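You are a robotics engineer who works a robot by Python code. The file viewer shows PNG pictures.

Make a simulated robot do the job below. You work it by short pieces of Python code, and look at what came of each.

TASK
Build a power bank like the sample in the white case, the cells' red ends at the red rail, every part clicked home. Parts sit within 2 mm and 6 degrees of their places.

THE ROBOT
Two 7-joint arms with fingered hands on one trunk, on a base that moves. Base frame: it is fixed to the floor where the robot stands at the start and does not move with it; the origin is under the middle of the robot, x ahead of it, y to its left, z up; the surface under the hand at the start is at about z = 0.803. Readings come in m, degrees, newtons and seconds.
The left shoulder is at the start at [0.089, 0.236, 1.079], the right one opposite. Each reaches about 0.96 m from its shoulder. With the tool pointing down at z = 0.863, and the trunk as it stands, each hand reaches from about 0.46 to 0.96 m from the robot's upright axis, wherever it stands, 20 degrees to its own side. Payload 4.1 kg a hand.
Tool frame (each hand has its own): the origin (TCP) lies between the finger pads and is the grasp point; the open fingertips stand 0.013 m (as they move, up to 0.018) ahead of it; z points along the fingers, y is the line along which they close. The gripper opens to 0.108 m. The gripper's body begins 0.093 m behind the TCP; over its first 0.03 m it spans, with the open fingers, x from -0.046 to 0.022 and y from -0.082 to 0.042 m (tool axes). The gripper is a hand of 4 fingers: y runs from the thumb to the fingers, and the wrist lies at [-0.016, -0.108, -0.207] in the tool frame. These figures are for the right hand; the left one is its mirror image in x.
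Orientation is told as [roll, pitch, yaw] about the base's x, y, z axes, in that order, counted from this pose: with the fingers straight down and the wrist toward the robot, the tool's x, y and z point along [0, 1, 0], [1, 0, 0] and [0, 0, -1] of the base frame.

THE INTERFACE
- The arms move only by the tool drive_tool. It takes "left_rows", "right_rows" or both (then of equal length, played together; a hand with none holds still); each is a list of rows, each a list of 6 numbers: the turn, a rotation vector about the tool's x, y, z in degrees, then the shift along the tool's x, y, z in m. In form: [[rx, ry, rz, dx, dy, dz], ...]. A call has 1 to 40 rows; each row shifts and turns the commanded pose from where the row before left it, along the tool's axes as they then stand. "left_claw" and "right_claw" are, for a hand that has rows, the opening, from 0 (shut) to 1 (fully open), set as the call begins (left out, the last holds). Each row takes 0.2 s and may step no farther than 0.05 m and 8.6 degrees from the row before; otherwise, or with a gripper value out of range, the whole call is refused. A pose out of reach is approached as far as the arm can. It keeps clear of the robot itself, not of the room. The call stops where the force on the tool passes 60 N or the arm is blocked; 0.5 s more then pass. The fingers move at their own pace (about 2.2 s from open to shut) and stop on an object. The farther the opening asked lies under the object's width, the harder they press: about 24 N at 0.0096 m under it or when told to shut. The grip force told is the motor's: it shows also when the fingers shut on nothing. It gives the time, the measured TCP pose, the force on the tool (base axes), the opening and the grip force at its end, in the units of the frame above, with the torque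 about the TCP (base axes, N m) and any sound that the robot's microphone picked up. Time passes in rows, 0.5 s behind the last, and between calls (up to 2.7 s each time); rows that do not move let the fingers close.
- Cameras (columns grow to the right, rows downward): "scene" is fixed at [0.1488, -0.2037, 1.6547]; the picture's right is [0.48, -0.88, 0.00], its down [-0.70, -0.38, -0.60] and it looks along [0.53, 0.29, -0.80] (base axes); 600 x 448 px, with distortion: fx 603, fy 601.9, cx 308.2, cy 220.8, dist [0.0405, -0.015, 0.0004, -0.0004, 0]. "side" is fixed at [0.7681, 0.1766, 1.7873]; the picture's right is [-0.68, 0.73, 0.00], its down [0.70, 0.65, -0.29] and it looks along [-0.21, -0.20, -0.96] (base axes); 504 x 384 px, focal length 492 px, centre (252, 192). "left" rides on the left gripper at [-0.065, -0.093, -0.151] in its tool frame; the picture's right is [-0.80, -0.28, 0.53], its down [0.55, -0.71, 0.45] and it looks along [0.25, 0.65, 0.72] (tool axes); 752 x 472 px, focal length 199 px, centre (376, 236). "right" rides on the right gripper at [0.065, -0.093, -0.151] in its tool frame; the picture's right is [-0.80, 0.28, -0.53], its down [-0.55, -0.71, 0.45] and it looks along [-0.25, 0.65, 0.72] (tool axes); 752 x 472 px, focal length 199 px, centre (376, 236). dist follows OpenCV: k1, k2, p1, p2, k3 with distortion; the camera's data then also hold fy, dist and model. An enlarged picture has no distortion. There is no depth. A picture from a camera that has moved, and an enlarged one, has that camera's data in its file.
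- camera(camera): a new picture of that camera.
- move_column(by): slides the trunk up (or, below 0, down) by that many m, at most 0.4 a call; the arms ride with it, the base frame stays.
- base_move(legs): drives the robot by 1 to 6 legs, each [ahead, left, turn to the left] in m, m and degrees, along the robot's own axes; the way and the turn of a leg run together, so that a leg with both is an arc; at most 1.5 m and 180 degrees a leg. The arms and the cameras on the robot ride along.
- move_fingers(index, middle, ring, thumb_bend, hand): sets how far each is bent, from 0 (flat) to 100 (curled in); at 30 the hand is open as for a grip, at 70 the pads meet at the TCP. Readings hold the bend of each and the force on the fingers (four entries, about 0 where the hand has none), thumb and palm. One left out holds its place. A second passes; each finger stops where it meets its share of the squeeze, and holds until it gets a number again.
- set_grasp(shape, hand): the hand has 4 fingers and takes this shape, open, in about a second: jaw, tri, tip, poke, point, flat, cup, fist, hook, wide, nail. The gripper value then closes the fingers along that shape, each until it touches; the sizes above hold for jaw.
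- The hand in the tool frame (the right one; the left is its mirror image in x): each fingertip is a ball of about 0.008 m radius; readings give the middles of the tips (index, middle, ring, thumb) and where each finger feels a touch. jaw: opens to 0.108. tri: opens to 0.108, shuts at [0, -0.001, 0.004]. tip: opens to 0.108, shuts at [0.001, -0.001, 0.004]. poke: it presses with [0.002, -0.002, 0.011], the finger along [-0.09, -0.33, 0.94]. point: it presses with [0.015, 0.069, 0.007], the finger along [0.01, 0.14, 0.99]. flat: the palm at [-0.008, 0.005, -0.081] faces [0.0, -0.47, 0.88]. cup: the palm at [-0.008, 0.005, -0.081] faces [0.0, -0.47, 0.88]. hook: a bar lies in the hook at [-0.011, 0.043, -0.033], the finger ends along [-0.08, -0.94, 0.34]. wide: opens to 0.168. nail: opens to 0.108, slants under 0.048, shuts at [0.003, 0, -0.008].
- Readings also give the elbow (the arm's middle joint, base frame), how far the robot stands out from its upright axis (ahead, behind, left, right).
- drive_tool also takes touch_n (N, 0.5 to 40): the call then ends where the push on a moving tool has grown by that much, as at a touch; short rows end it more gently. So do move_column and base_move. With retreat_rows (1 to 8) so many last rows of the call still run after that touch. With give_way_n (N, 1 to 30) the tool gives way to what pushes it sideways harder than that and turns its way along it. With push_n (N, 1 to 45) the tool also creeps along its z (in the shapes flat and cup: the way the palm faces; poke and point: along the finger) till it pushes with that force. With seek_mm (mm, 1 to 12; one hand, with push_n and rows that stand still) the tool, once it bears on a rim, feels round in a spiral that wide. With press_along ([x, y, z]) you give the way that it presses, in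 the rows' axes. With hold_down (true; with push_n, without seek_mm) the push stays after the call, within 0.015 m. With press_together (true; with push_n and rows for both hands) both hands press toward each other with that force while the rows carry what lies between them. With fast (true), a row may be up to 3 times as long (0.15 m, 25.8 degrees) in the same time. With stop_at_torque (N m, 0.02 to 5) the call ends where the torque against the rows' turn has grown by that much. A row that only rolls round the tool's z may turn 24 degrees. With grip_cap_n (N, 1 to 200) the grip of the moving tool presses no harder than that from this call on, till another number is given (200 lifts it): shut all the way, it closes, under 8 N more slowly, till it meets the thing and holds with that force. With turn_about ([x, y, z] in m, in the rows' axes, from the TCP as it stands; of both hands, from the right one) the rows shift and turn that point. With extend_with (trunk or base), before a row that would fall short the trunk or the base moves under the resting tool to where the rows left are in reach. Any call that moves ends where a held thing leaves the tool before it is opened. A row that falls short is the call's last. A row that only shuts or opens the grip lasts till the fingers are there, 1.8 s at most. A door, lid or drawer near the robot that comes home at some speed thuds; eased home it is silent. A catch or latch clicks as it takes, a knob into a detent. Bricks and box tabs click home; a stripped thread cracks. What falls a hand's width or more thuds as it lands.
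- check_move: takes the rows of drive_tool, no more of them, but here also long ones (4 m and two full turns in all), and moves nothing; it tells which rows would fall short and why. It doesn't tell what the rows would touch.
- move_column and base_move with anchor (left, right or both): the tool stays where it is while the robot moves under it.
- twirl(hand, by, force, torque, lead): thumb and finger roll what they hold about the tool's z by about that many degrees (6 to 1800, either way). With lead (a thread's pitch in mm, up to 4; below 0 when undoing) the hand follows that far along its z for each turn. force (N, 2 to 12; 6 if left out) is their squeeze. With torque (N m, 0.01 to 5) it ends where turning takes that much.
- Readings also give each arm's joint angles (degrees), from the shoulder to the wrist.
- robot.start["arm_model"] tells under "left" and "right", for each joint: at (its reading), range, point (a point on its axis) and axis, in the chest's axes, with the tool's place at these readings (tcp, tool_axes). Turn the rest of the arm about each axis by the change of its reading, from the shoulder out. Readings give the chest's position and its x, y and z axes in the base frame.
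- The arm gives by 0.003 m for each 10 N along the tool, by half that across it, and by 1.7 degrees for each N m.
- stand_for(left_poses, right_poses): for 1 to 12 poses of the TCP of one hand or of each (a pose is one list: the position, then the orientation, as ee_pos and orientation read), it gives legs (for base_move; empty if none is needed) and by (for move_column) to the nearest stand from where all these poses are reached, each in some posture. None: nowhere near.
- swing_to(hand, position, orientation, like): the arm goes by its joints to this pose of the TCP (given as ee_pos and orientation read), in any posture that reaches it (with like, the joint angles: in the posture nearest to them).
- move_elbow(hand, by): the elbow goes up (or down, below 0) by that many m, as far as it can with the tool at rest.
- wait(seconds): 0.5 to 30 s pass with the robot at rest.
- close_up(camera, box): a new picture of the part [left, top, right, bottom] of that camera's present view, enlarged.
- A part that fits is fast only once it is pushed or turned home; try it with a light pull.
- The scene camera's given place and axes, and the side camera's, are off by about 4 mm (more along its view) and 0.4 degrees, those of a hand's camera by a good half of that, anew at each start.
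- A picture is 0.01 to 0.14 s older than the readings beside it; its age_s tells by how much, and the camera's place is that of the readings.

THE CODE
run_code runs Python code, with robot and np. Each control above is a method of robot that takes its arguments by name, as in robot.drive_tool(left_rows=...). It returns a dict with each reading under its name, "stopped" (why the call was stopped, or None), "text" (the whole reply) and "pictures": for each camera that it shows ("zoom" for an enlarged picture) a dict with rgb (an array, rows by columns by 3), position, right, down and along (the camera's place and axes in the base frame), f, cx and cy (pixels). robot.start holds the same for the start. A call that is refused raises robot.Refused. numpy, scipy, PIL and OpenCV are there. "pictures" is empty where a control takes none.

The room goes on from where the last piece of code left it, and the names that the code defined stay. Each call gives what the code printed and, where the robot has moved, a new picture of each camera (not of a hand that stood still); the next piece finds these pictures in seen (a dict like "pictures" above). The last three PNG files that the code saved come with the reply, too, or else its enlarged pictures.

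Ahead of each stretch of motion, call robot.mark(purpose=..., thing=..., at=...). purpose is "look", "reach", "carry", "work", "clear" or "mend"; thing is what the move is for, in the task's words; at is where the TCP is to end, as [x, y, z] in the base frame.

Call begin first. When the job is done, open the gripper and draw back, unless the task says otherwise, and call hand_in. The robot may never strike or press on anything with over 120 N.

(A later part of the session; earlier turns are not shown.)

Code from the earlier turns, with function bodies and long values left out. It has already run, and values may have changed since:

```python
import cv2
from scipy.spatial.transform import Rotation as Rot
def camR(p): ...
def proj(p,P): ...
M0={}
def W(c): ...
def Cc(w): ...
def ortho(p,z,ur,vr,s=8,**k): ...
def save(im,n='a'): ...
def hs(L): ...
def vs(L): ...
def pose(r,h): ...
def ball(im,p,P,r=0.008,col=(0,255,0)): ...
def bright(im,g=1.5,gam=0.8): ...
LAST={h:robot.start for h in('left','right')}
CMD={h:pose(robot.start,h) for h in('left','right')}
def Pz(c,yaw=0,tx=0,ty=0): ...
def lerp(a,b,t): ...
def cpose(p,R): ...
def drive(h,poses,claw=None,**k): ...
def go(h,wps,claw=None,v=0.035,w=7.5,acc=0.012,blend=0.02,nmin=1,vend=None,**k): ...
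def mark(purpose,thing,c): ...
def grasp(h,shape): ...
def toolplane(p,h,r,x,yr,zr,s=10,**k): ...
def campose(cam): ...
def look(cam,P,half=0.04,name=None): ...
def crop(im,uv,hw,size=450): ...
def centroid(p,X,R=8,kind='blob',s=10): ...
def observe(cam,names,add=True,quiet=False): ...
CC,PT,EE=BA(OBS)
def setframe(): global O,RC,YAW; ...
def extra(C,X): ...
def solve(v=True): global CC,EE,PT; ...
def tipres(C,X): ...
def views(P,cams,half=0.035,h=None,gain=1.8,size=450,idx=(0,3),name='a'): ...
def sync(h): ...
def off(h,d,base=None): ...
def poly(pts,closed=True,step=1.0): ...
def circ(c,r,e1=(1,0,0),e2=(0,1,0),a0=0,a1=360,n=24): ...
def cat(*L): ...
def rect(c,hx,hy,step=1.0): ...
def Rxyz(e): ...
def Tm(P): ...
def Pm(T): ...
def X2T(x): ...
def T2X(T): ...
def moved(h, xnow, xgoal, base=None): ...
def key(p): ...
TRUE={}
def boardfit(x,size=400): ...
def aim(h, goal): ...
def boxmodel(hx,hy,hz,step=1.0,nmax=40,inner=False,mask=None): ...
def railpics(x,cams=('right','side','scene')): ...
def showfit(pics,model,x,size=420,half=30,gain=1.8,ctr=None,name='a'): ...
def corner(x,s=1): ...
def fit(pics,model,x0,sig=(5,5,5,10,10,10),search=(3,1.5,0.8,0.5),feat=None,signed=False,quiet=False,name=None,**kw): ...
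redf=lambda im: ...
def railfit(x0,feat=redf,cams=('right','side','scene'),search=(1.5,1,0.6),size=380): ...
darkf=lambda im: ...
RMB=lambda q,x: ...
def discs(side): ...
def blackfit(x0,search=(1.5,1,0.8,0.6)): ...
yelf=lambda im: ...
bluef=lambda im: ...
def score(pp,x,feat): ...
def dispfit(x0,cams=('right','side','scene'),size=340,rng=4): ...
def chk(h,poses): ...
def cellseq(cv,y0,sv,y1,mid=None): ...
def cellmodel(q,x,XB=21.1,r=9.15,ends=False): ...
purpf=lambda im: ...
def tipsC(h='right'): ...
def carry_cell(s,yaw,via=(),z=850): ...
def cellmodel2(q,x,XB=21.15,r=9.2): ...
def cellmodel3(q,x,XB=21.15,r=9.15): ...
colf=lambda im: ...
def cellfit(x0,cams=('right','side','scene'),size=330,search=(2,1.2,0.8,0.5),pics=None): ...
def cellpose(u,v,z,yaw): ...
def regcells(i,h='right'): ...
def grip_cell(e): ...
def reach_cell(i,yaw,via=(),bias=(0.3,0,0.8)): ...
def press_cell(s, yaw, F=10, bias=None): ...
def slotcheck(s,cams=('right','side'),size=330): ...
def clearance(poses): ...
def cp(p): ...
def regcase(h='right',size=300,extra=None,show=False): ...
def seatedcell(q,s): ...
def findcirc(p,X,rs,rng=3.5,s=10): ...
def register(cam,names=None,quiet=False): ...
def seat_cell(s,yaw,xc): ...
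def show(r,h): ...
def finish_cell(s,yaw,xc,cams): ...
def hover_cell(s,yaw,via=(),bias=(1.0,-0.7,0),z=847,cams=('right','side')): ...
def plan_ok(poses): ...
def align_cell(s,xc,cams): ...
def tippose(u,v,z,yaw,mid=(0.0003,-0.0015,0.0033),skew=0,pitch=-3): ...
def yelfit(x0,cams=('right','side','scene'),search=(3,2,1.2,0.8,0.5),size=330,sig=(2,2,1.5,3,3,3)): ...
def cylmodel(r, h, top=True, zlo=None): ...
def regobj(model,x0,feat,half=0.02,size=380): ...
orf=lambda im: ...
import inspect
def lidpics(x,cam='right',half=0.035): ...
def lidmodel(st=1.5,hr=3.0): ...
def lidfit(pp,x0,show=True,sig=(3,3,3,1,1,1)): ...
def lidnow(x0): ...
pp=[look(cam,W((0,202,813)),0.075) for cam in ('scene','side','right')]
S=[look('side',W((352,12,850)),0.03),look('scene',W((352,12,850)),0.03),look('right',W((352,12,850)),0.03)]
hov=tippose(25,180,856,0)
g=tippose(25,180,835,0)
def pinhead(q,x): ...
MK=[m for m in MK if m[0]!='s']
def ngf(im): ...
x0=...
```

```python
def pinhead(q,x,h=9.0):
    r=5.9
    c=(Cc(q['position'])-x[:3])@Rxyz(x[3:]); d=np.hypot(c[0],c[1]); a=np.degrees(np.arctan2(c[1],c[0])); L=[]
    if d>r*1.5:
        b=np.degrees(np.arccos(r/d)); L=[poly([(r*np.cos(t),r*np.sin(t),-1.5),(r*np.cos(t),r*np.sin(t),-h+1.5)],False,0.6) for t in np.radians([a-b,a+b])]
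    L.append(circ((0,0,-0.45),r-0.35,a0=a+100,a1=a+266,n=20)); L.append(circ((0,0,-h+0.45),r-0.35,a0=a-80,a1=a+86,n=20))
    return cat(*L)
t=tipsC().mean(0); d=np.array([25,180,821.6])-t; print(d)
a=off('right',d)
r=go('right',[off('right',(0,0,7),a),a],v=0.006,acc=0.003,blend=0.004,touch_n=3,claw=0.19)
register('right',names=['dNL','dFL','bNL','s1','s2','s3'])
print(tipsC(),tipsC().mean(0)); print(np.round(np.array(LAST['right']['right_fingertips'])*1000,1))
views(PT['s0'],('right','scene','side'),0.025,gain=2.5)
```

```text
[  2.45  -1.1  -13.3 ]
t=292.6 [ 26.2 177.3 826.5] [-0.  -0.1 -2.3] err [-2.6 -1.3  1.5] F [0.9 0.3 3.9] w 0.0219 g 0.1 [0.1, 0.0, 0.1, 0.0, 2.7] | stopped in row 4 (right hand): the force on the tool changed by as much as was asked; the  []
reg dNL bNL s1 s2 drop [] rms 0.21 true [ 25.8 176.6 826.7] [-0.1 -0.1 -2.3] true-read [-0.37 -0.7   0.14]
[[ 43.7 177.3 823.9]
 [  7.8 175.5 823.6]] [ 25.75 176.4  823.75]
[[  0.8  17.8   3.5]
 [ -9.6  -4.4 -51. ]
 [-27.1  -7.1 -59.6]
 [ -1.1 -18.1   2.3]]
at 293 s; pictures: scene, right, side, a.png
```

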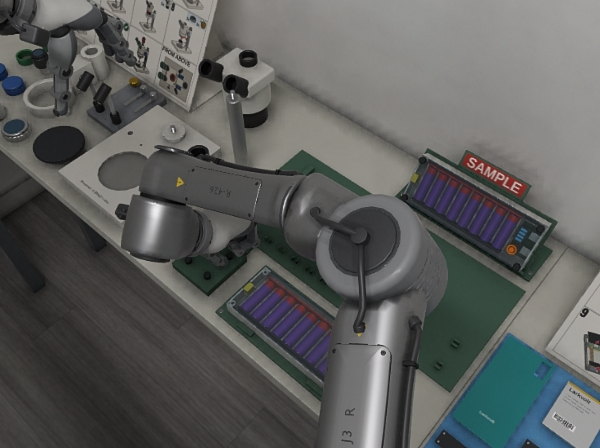

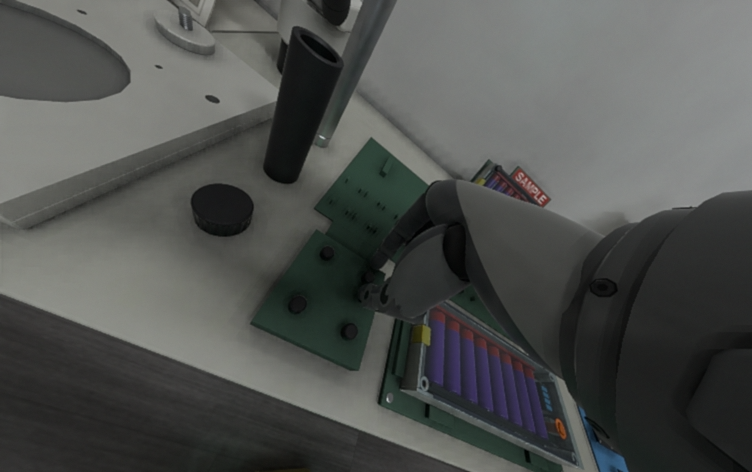

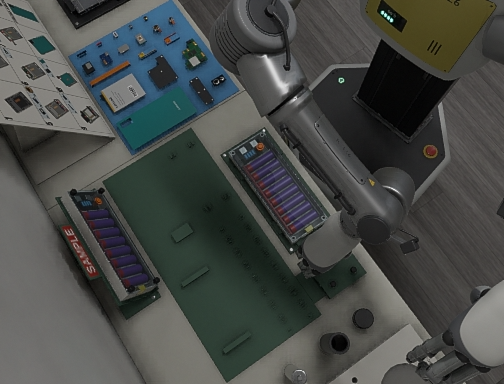

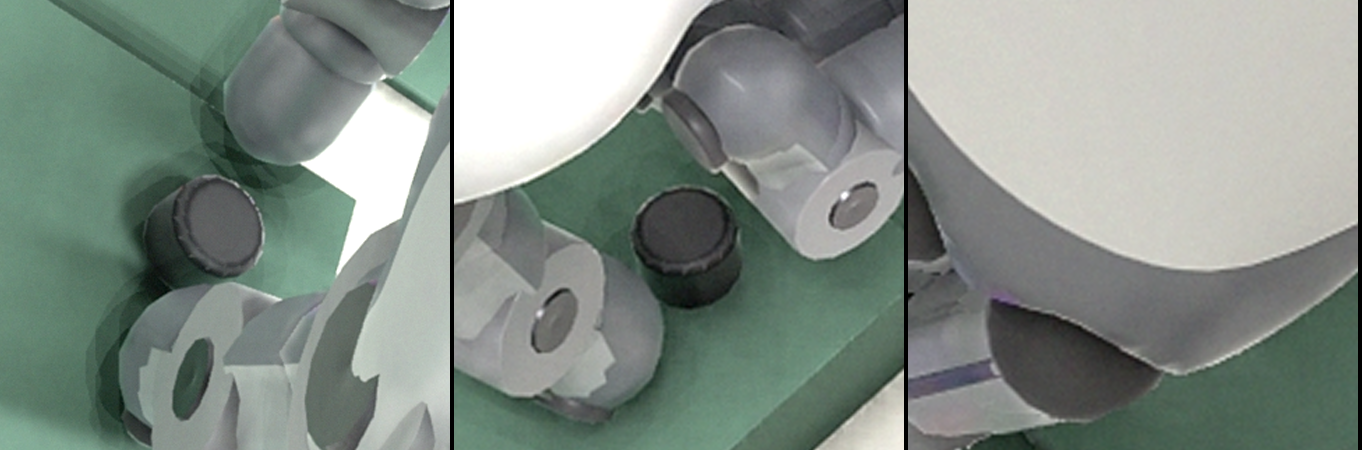

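```python
def regpin(n,names,show=True):
    register('right',names=names)
    p=look('right',PT[n],0.02); x0=np.r_[Cc(PT[n]),0,0,0]
    x=fit([p],pinhead,x0,sig=(2,2,0.01,.01,.01,0.01),search=(2,1.5,1,0.6),feat=ngf,signed=True)
    TRUE['right']=off('right',x0[:3]-x[:3],TRUE['right']); t=tipsC(); print('tips',t.tolist(),'mid',np.round(t.mean(0),2))
    if show: showfit([p],pinhead,x,400,20,gain=3,ctr=[x[:3]-[0,0,4]],name='b')
    return t
t=regpin('s0',['dNL','s1','s2','s3'])
o=views(PT['s0'],('right','scene'),0.03,h='right',gain=2.5,size=600)
```

```text
reg dNL s1 s2 drop [] rms 0.06 true [ 25.8 176.7 826.9] [-0.  -0.1 -2.3] true-read [-0.37 -0.55  0.34]
fit [ 25.52 180.41 823.65   0.     0.     0.  ] ['right 37/0.07']
tips [[43.1, 177.1, 824.1], [7.2, 175.2, 823.9]] mid [ 25.15 176.15 824.  ]
at 293 s; pictures: b.png, a.png
```

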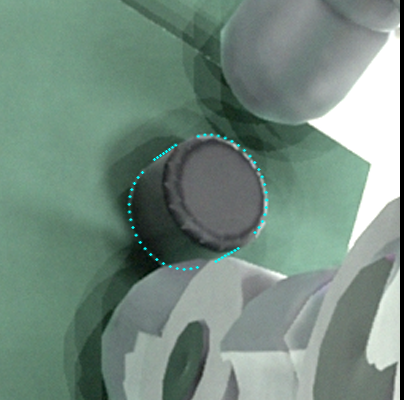

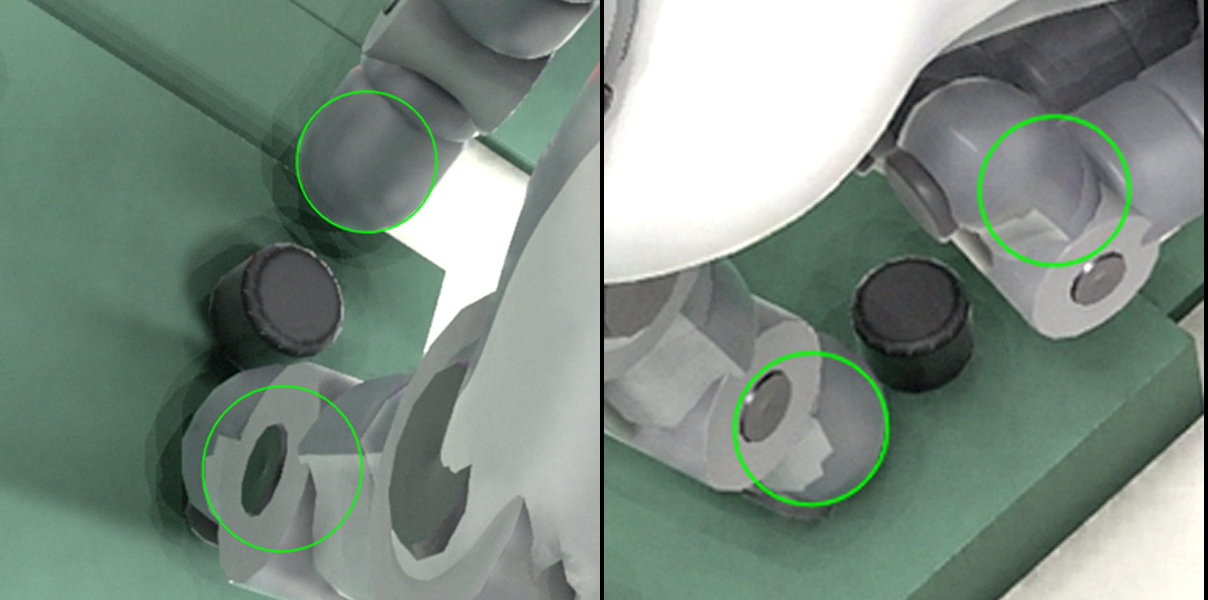

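```python
r=drive('right',[off('right',(0,0.6,1.0)),off('right',(-0.3,2.2,1.0)),off('right',(-0.5,3.0,0.6))])
t=regpin('s0',['dNL','s1','s2','s3'],show=False)
o=views(PT['s0'],('right','scene'),0.03,h='right',gain=2.5,size=500)
```

```text
t=293.7 [ 26.2 180.1 827.1] [ 0.1 -0.2 -2.3] err [ 0.5 -0.1  0. ] F [ 0.2 -0.7  1. ] w 0.0228 g 0.1 [0.0, 0.0, 0.0, 0.0, 0.7] |  []
reg dNL s1 s2 drop [] rms 0.06 true [ 24.7 180.  826.8] [ 0.  -0.2 -2.2] true-read [-1.49 -0.15 -0.37]
fit [ 25.59 180.36 823.65   0.    -0.     0.  ] ['right 42/0.09']
tips [[41.9, 180.5, 824.0], [3.0, 178.6, 823.2]] mid [ 22.45 179.55 823.6 ]
at 294 s; pictures: scene, side, a.png
```

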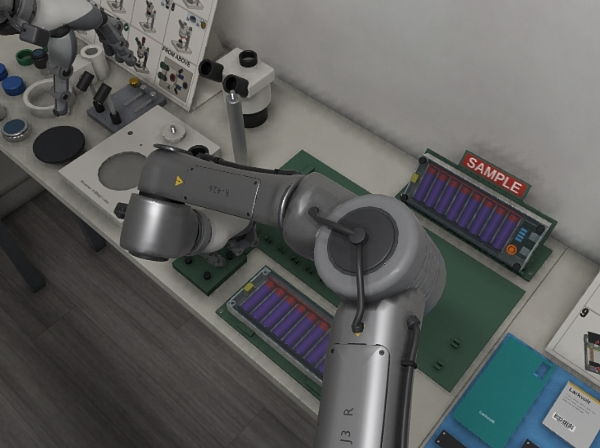

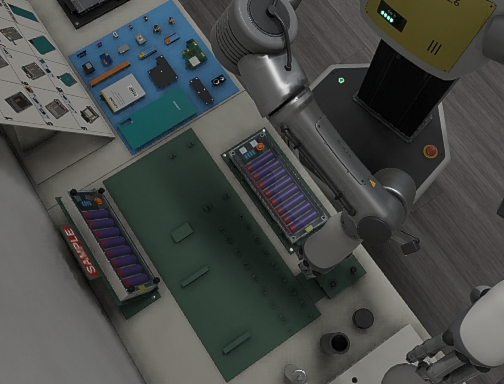

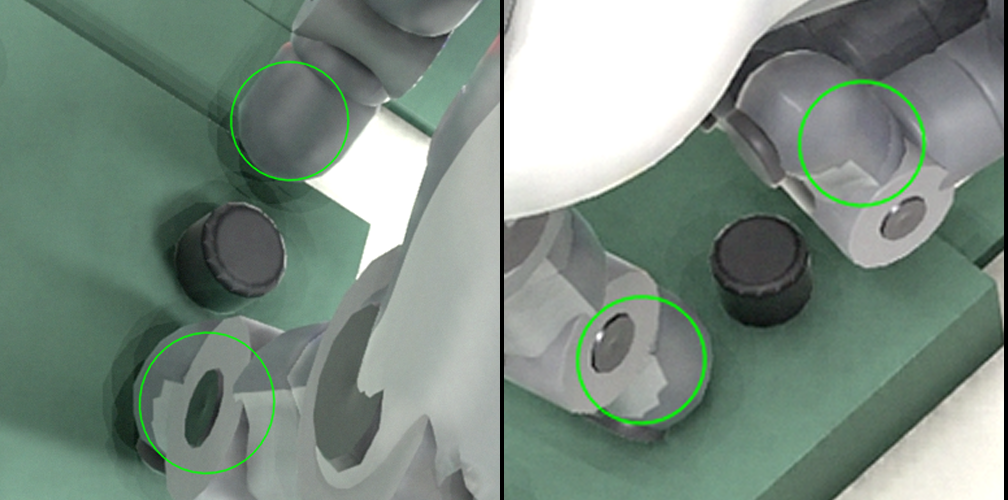

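```python
a=off('right',(1.2,0.4,0.0))
r=drive('right',[lerp(CMD['right'],a,0.6),a,a,a,a],claw=0.0,grip_cap_n=8)
print(np.round(np.array(LAST['right']['right_fingertips'])*1000,1))
t=regpin('s0',['dNL','s1','s2','s3'],show=True)
o=views(PT['s0'],('right','scene'),0.025,gain=2.5,size=500)
```

```text
t=295.6 [ 26.8 181.1 827.8] [ 0.2 -0.1 -2.3] err [-0.1  0.4  0.7] F [0.5 0.5 2.1] w 0.0049 g 5.2 [4.6, 0.0, 0.1, 0.1, 4.6] |  []
[[  1.7  10.2   5.2]
 [ -8.7  -3.3 -59.2]
 [-27.   -6.2 -67.3]
 [  0.1 -11.6   3. ]]
reg dNL s1 s2 s3 drop [] rms 0.04 true [ 27.  180.7 827.7] [ 0.1 -0.1 -2.3] true-read [ 0.22 -0.36 -0.12]
fit [ 25.1  180.57 823.65  -0.    -0.     0.  ] ['right 16/0.12']
tips [[37.2, 181.9, 822.9], [15.3, 180.3, 824.3]] mid [ 26.25 181.1  823.6 ]
at 296 s; pictures: scene, right, side, b.png, a.png
```

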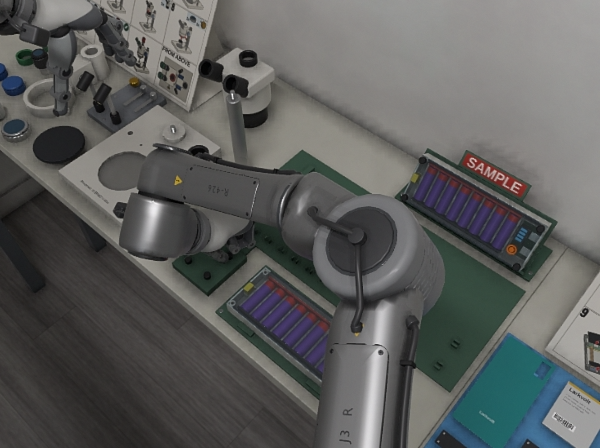

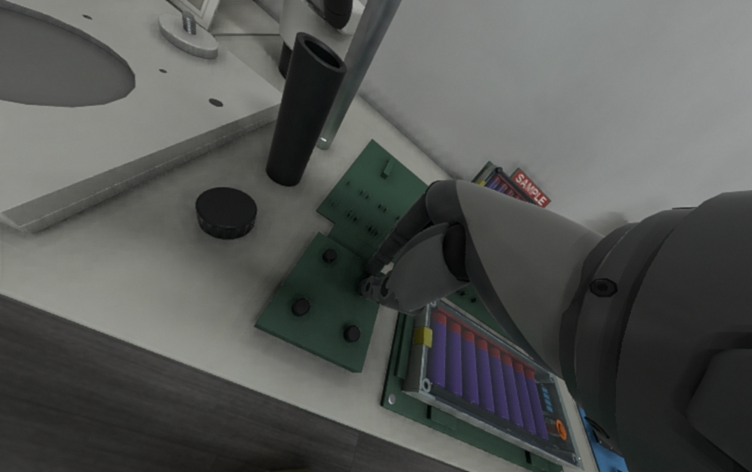

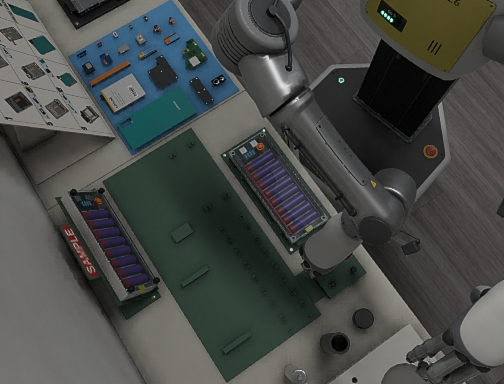

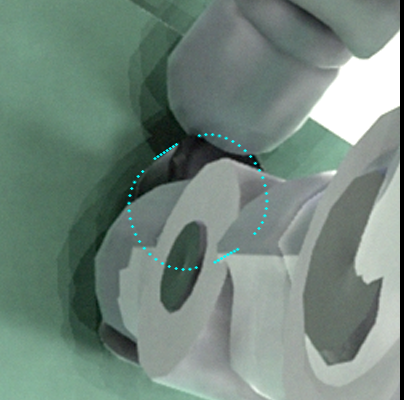

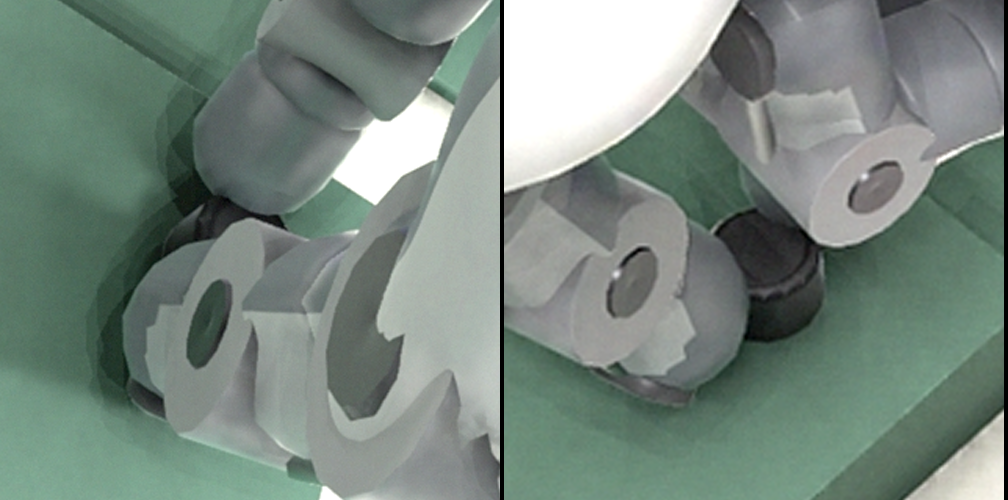

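```python
T0=TRUE['right']
mark('carry','pin',(37,109,845))
r=drive('right',[off('right',(0,0,z)) for z in (0.8,2.5,4.5,6.5)])
print(np.round(np.array(LAST['right']['right_fingertips'])*1000,1))
register('right',names=['dNL','s1','s2','s3'])
print(tipsC())
o=views(PT['s0'],('right','scene','side'),0.025,gain=2.5,size=500)
```

```text
t=297.2 [ 27.8 179.9 833.8] [ 0.1  0.  -2.3] err [ 1.  -0.8  0.2] F [-0.2  0.4  1. ] w 0.0001 g 8.0 [0.0, 0.0, 0.0, 0.0, 0.0] | stopped in row 4 (right hand): the held thing left the tool; the commanded pose is now the []
[[  2.1   6.3   5. ]
 [ -9.6  -3.6 -51.5]
 [-27.3  -6.3 -59.4]
 [  1.8  -7.4   4.2]]
reg dNL s1 s2 s3 drop [] rms 0.04 true [ 28.2 181.4 833.8] [-0.   0.1 -2.3] true-read [ 0.32  1.47 -0.09]
[[ 34.7 183.5 829. ]
 [ 20.9 183.2 829.3]]
at 297 s; pictures: scene, right, side, a.png
```

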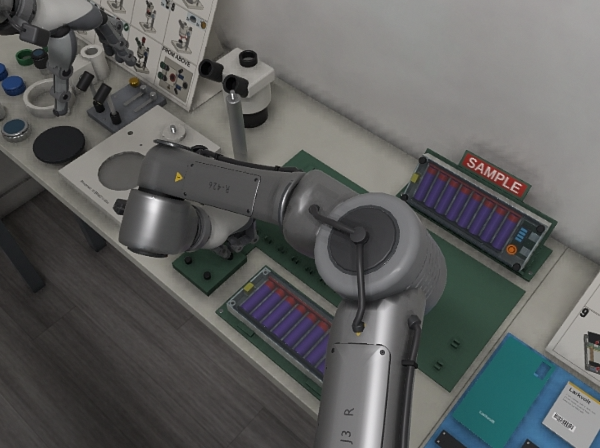

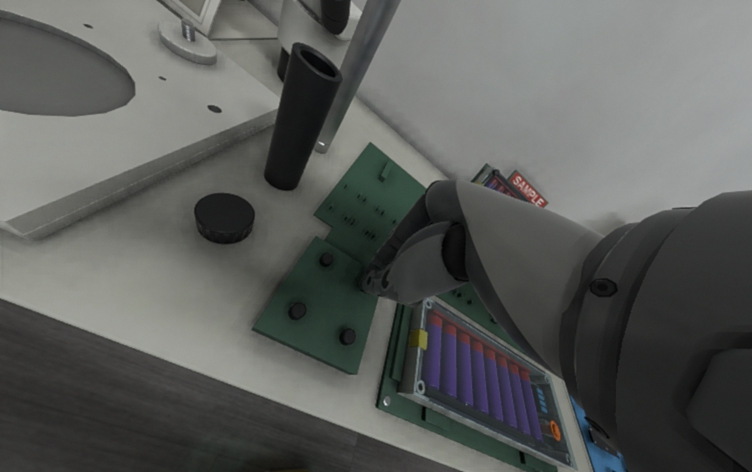

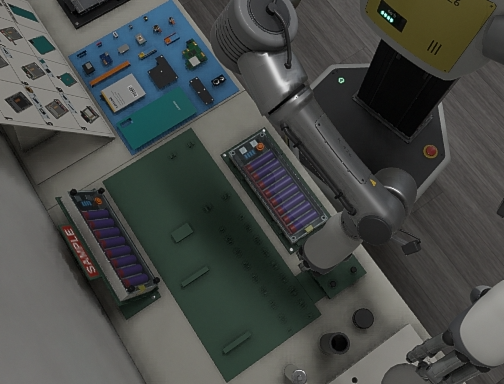

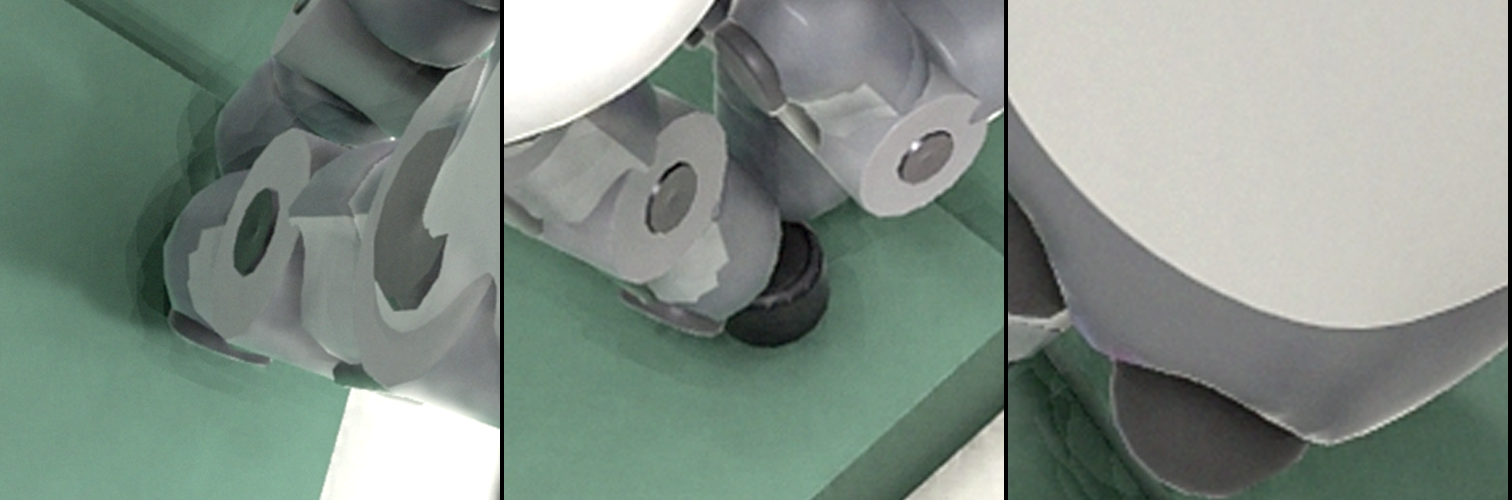

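```python
mark('mend','pin',(25,180,832))
g=Pz((25,179,846),0)
r=drive('right',[off('right',(0,0,4)),lerp(off('right',(0,0,12)),g,0.7),g],claw=0.15)
grasp('right','nail')
g=Pz((25,178.5,833),0)
r=drive('right',[lerp(CMD['right'],g,t) for t in (0.0,0.02,0.08,0.2,0.4,0.6,0.8,0.95,1)],claw=0.22)
print(np.round(np.array(LAST['right']['right_fingertips'])*1000,1))
register('right',names=['dNL','s1','s2','s3'])
print(tipsC())
o=views(W((25,180,830)),('right','scene','side'),0.03,h='right',gain=2.2,size=500)
```

```text
t=298.5 [ 25.4 180.7 845.8] [ 0.1 -0.1  0.1] err [ 0.4  1.7 -0.2] F [ 0.7 -0.  -0.3] w 0.0148 g 0.1 [0.0, 0.0, 0.0, 0.1, 0.1] |  []
t=299.4 [ 25.5 180.7 845.7] [-0.  -0.1  0.1] err [ 0.5  1.7 -0.3] F [-0.1  0.3  0.4] w 0.1003 g 0.1 [0.0, 0.0, 0.0, 0.0, 0.0] |  []
t=303.2 [ 25.5 178.2 833. ] [ 0.1 -0.1  0.1] err [ 0.5 -0.3  0. ] F [0.2 1.  0.1] w 0.0245 g 0.1 [0.0, 0.1, 0.1, 0.0, 0.0] |  []
[[  2.2  19.4  -7.6]
 [ -9.   -4.1 -51.6]
 [-27.1  -7.8 -59.8]
 [  0.  -20.3  -9.1]]
reg dNL s1 s2 s3 drop [] rms 0.04 true [ 25.2 178.9 833.3] [-0.  -0.1  0.1] true-read [-0.25  0.68  0.25]
[[ 44.6 181.1 840.9]
 [  4.9 178.9 842.4]]
at 303 s; pictures: scene, right, side, a.png
```

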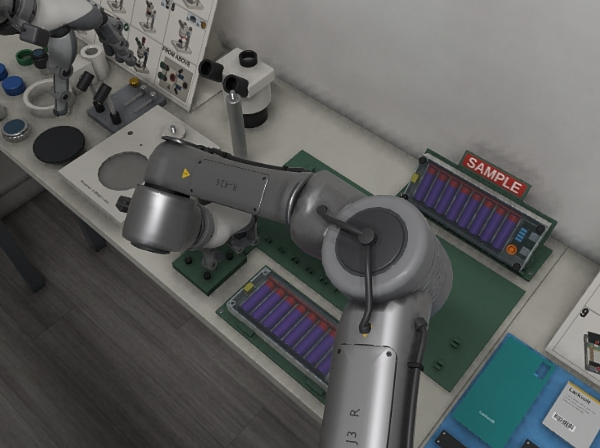

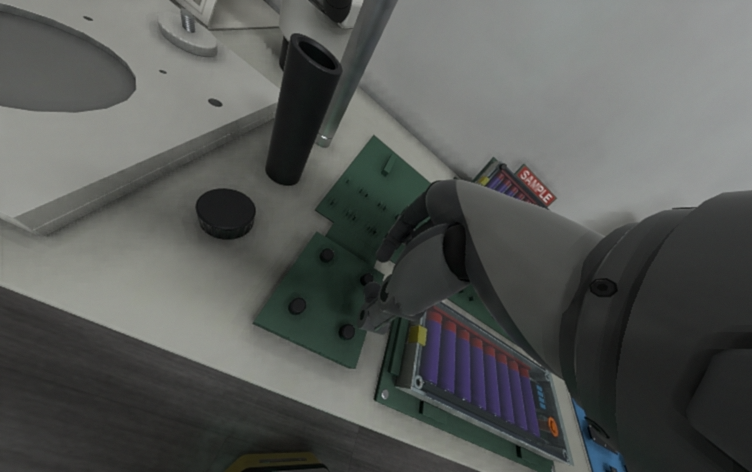

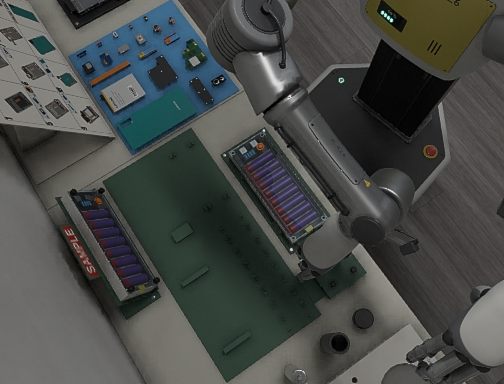

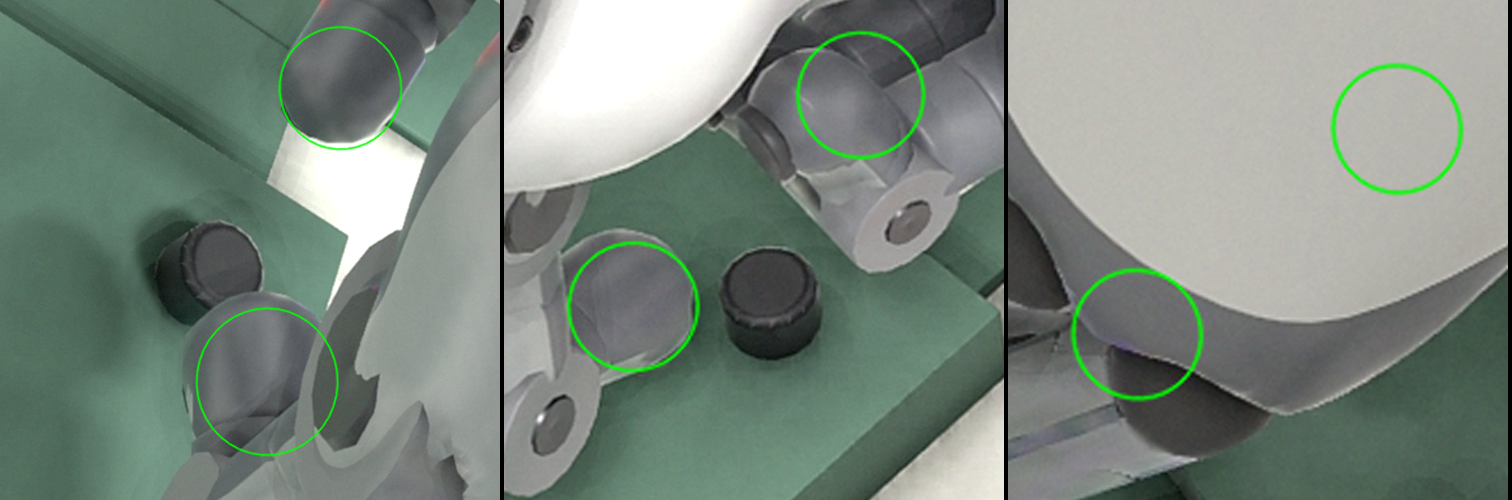

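```python
P=W((5,180,838))
o=views(P,('right','scene'),0.045,gain=2.2,size=750)
pl=look('left',P,0.06); save(bright(pl['rgb'],2.2),'b')
ps=look('side',P,0.06); save(bright(ps['rgb'],2.2),'c')
```

```text
at 303 s; pictures: a.png, b.png, c.png
```

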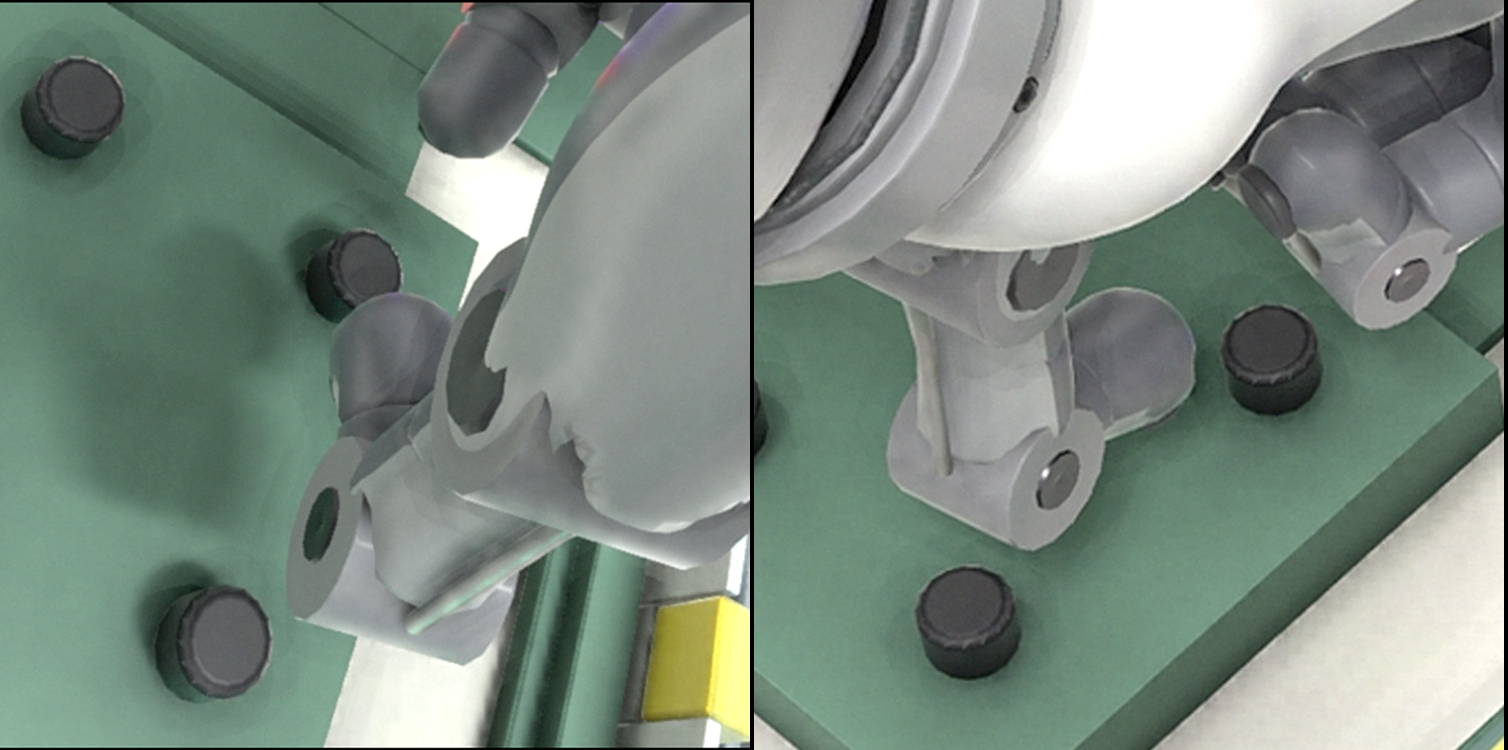

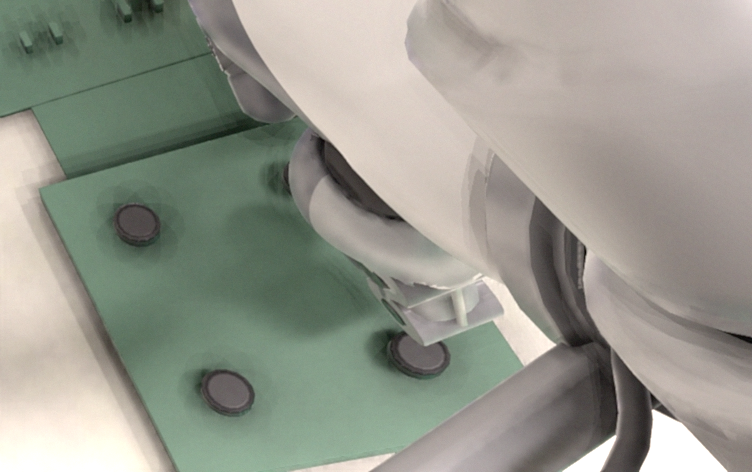

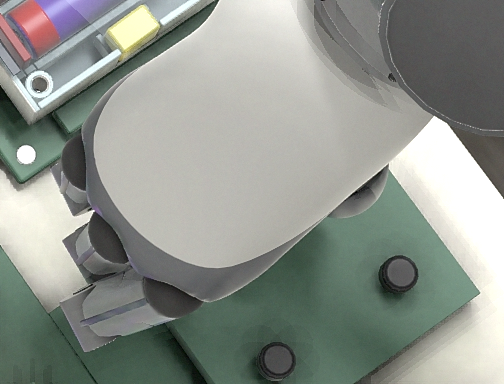

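```python
def cropray(p,P,half,size,px):
    q=cp(p); d=(P-q['position'])@q['along']; hw=half*p['f']/d; c=proj(q,P)
    uv=c+(np.array(px,float)-size/2)*2*hw/size
    dr=q['along']+q['right']*(uv[0]-q['cx'])/q['f']+q['down']*(uv[1]-q['cy'])/q['f']
    return Cc(q['position']),dr@RC
r1=cropray(o['right'],P,0.045,750,(320,522)); r2=cropray(o['scene'],P,0.045,750,(304,478))
for v in (185,187,189,191): print('R',v,np.round(r1[0]+r1[1]*(v-r1[0][1])/r1[1][1],1))
for v in (166,168,170,172): print('S',v,np.round(r2[0]+r2[1]*(v-r2[0][1])/r2[1][1],1))
print(robot.start['arm_model']['right'].keys() if isinstance(robot.start['arm_model']['right'],dict) else '')
```

```text
R 185 [-17.4 185.  848.2]
R 187 [-19.1 187.  852.8]
R 189 [-20.8 189.  857.4]
R 191 [-22.5 191.  861.9]
S 166 [-17.  166.  855.5]
S 168 [-15.8 168.  851.9]
S 170 [-14.5 170.  848.3]
S 172 [-13.2 172.  844.8]
dict_keys(['at', 'range', 'point', 'axis', 'slides', 'tcp', 'tool_axes'])
at 303 s; pictures: none, as the robot has not moved
```

```python
def touches(): 
    return [l for l in LAST['right']['text'].split('\n') if 'touch' in l]
a=off('right',(0.2,-0.6,-15.0))
r=go('right',[a],v=0.005,acc=0.002,touch_n=2.5)
print(touches())
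t=regpin('s0',['dNL','s1','s2','s3'],show=False)
print(np.round(np.array(LAST['right']['right_fingertips'])*1000,1))
o=views(PT['s0'],('right','scene'),0.03,h='right',gain=2.5,size=600)
```

```text
t=304.5 [ 24.8 178.1 817.3] [-0.  -0.1  0.1] err [-0.4  0.2 -0.7] F [ 0.8 -0.2 -0.4] w 0.0245 g 0.0 [0.0, 0.1, 0.0, 0.1, 0.0] |  []
[]
reg dNL s2 drop [] rms 0.01 true [ 23.5 179.  818.2] [-0.1 -0.1  0.1] true-read [-1.29  0.93  0.85]
fit [ 25.59 179.64 823.65   0.     0.    -0.  ] ['right 40/0.08']
tips [[42.2, 181.6, 825.7], [2.5, 179.4, 827.3]] mid [ 22.35 180.5  826.5 ]
[[  2.2  19.4  -7.6]
 [ -9.   -4.1 -51.6]
 [-27.1  -7.8 -59.8]
 [  0.  -20.3  -9.1]]
at 304 s; pictures: scene, right, side, a.png
```

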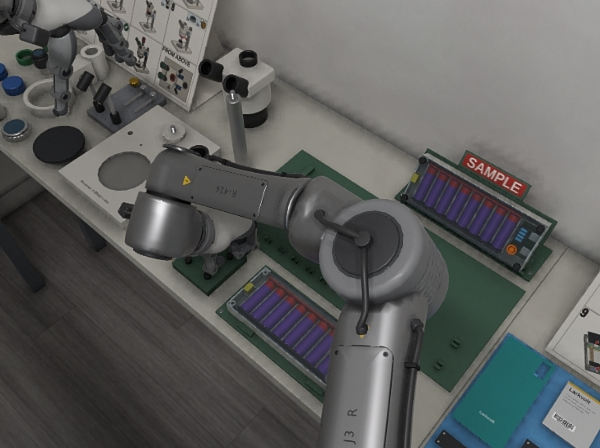

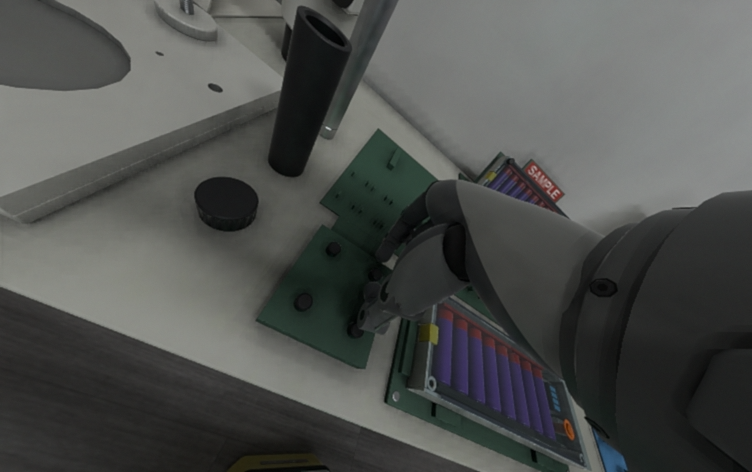

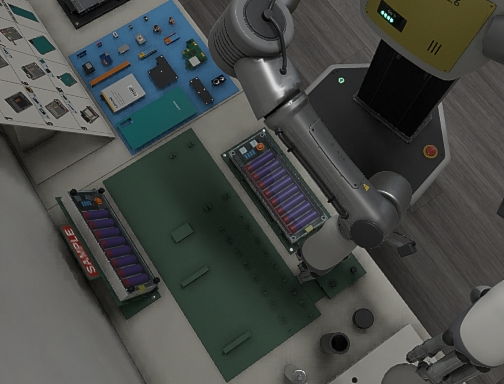

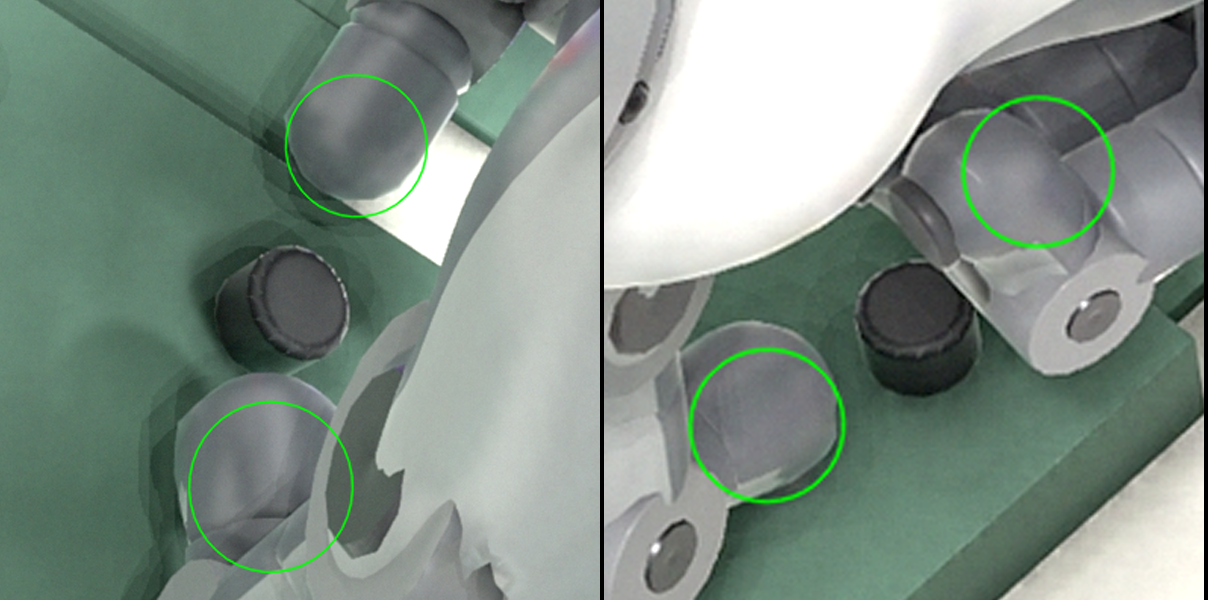

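```python
a=off('right',(1.8,-1.0,-1.2))
r=drive('right',[a]+[off('right',(0,0,-z),a) for z in np.arange(0.8,7.5,0.8)],touch_n=2.5)
print(touches())
t=regpin('s0',['dNL','s1','s2','s3'],show=False)
print(np.round(np.array(LAST['right']['right_fingertips'])*1000,1))
o=views(PT['s0'],('right','scene'),0.03,h='right',gain=2.5,size=600)
```

```text
t=306.6 [ 28.2 179.1 814.6] [-0.  -0.1  0. ] err [1.2 2.2 5. ] F [0.2 0.  2.5] w 0.0237 g 0.0 [2.2, 0.0, 0.1, 0.0, 0.1] | stopped in row 8 (right hand): the force on the tool changed by as much as was asked; the  []
['right_touch: [[0.005, 0.0169, 0.0017], -, -, -]']
reg dNL s1 s2 s3 drop [] rms 0.06 true [ 28.1 179.6 813.2] [-0.1 -0.   0. ] true-read [-0.1   0.52 -1.47]
fit [ 25.65 179.59 823.65   0.    -0.    -0.  ] ['right 40/0.13']
tips [[46.8, 182.2, 820.8], [7.1, 180.1, 822.3]] mid [ 26.95 181.15 821.55]
[[  2.2  19.4  -7.6]
 [ -9.   -4.1 -51.6]
 [-27.1  -7.8 -59.8]
 [  0.  -20.3  -9.1]]
at 307 s; pictures: scene, right, side, a.png
```

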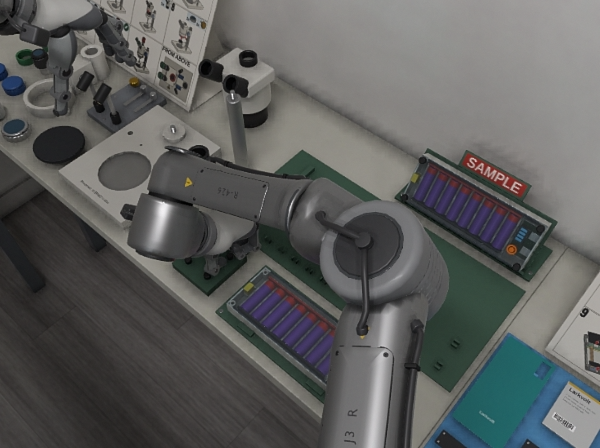

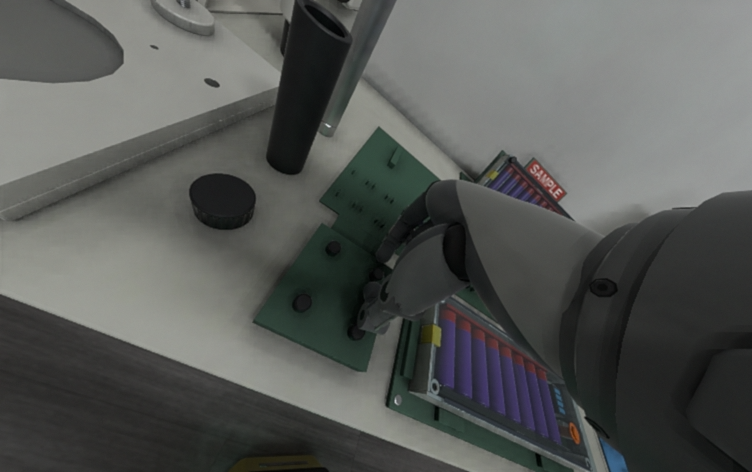

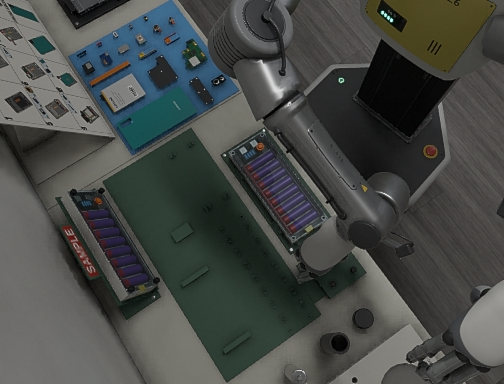

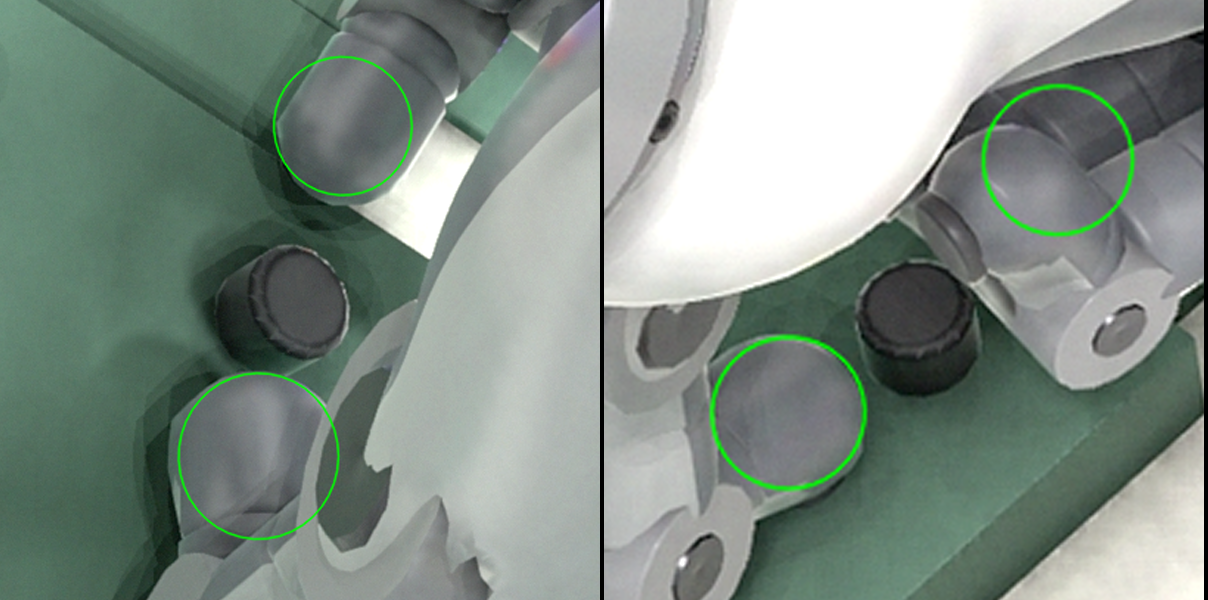

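```python
p=look('right',PT['s0'],0.02); b=campose('right')
print((p['position']-b['position'])@RC*1000, np.degrees(Rot.from_matrix(camR(p)@camR(b).T).as_rotvec()))
p0=robot.start['pictures']['right']; TCAM=np.linalg.inv(Tm(pose(robot.start,'right')))@Tm((np.array(p0['position']),camR(p0).T))
print(np.round(TCAM,4))
def picpose(p): return Pm(Tm((np.array(p['position']),camR(p).T))@np.linalg.inv(TCAM))
print(cpose(*picpose(p)),cpose(*pose(LAST['right'],'right')))
```

```text
[-0.6285979  -2.08465981  1.84324061] [0.03265323 0.16802315 0.04937396]
[[-0.7978 -0.5495 -0.248   0.0659]
 [ 0.2826 -0.7043  0.6512 -0.0942]
 [-0.5325  0.4494  0.7173 -0.1507]
 [ 0.      0.      0.      1.    ]]
(array([ 27.4, 177.3, 816.2]), array([ 0. , -0. ,  0.1])) (array([ 28.2, 179.1, 814.6]), array([-0. , -0.1,  0. ]))
at 307 s; pictures: 1264_zoom.png
```

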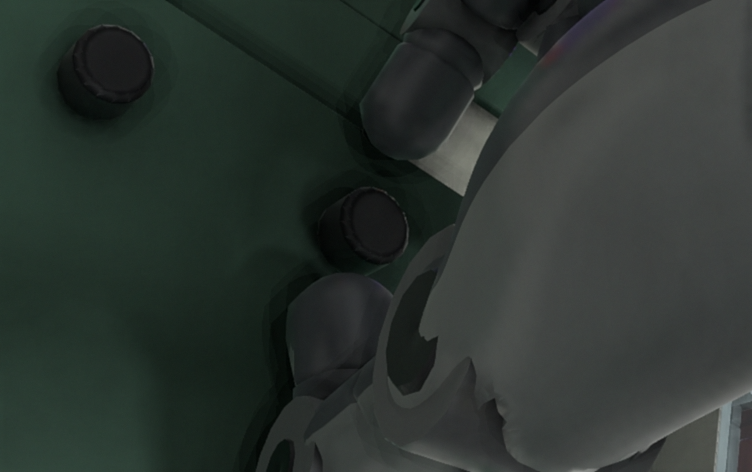

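```python
src=inspect.getsource(register).replace("TRUE[cam]=Pm(D@Tm((P,R)));","TRUE[cam]=Pm(D@Tm(picpose(p)));").replace("np.round((TRUE[cam][0]-P)@RC*1000,2))","np.round((TRUE[cam][0]-P)@RC*1000,2),'pic-read',np.round((picpose(p)[0]-P)@RC*1000,2))")
REGSRC=src; exec(src)
def vballs(P,cams=('right','scene'),half=0.03,size=550,gain=2.5,name='a',extra=None):
    L=[]; pT,RT=TRUE['right']; T=pT+np.array(LAST['right']['right_fingertips'])[[0,3]]@RT.T
    for cam in cams:
        p=look(cam,P,half); im=bright(p['rgb'],gain)
        for t in T: ball(im,p,t,0.0075)
        q=cp(p); d=(P-q['position'])@q['along']
        L.append(crop(im,proj(q,P),half*p['f']/d,size))
    save(hs(L),name)
t=regpin('s0',['dNL','s1','s2','s3'],show=False)
register('right',names=['dNL','s1','s2','s3'],quiet=True); print(tipsC())
vballs(PT['s0'])
```

```text
reg dNL s1 s2 s3 drop [] rms 0.06 true [ 27.3 177.8 814.7] [0.  0.  0.2] true-read [-0.95 -1.22  0.04] pic-read [-0.86 -1.73  1.54]
fit [ 25.64 179.58 823.65   0.     0.    -0.  ] ['right 38/0.11']
tips [[46.0, 180.5, 822.2], [6.3, 178.3, 823.8]] mid [ 26.15 179.4  823.  ]
[[ 46.7 180.  822.2]
 [  7.  177.8 823.8]]
at 307 s; pictures: a.png
```

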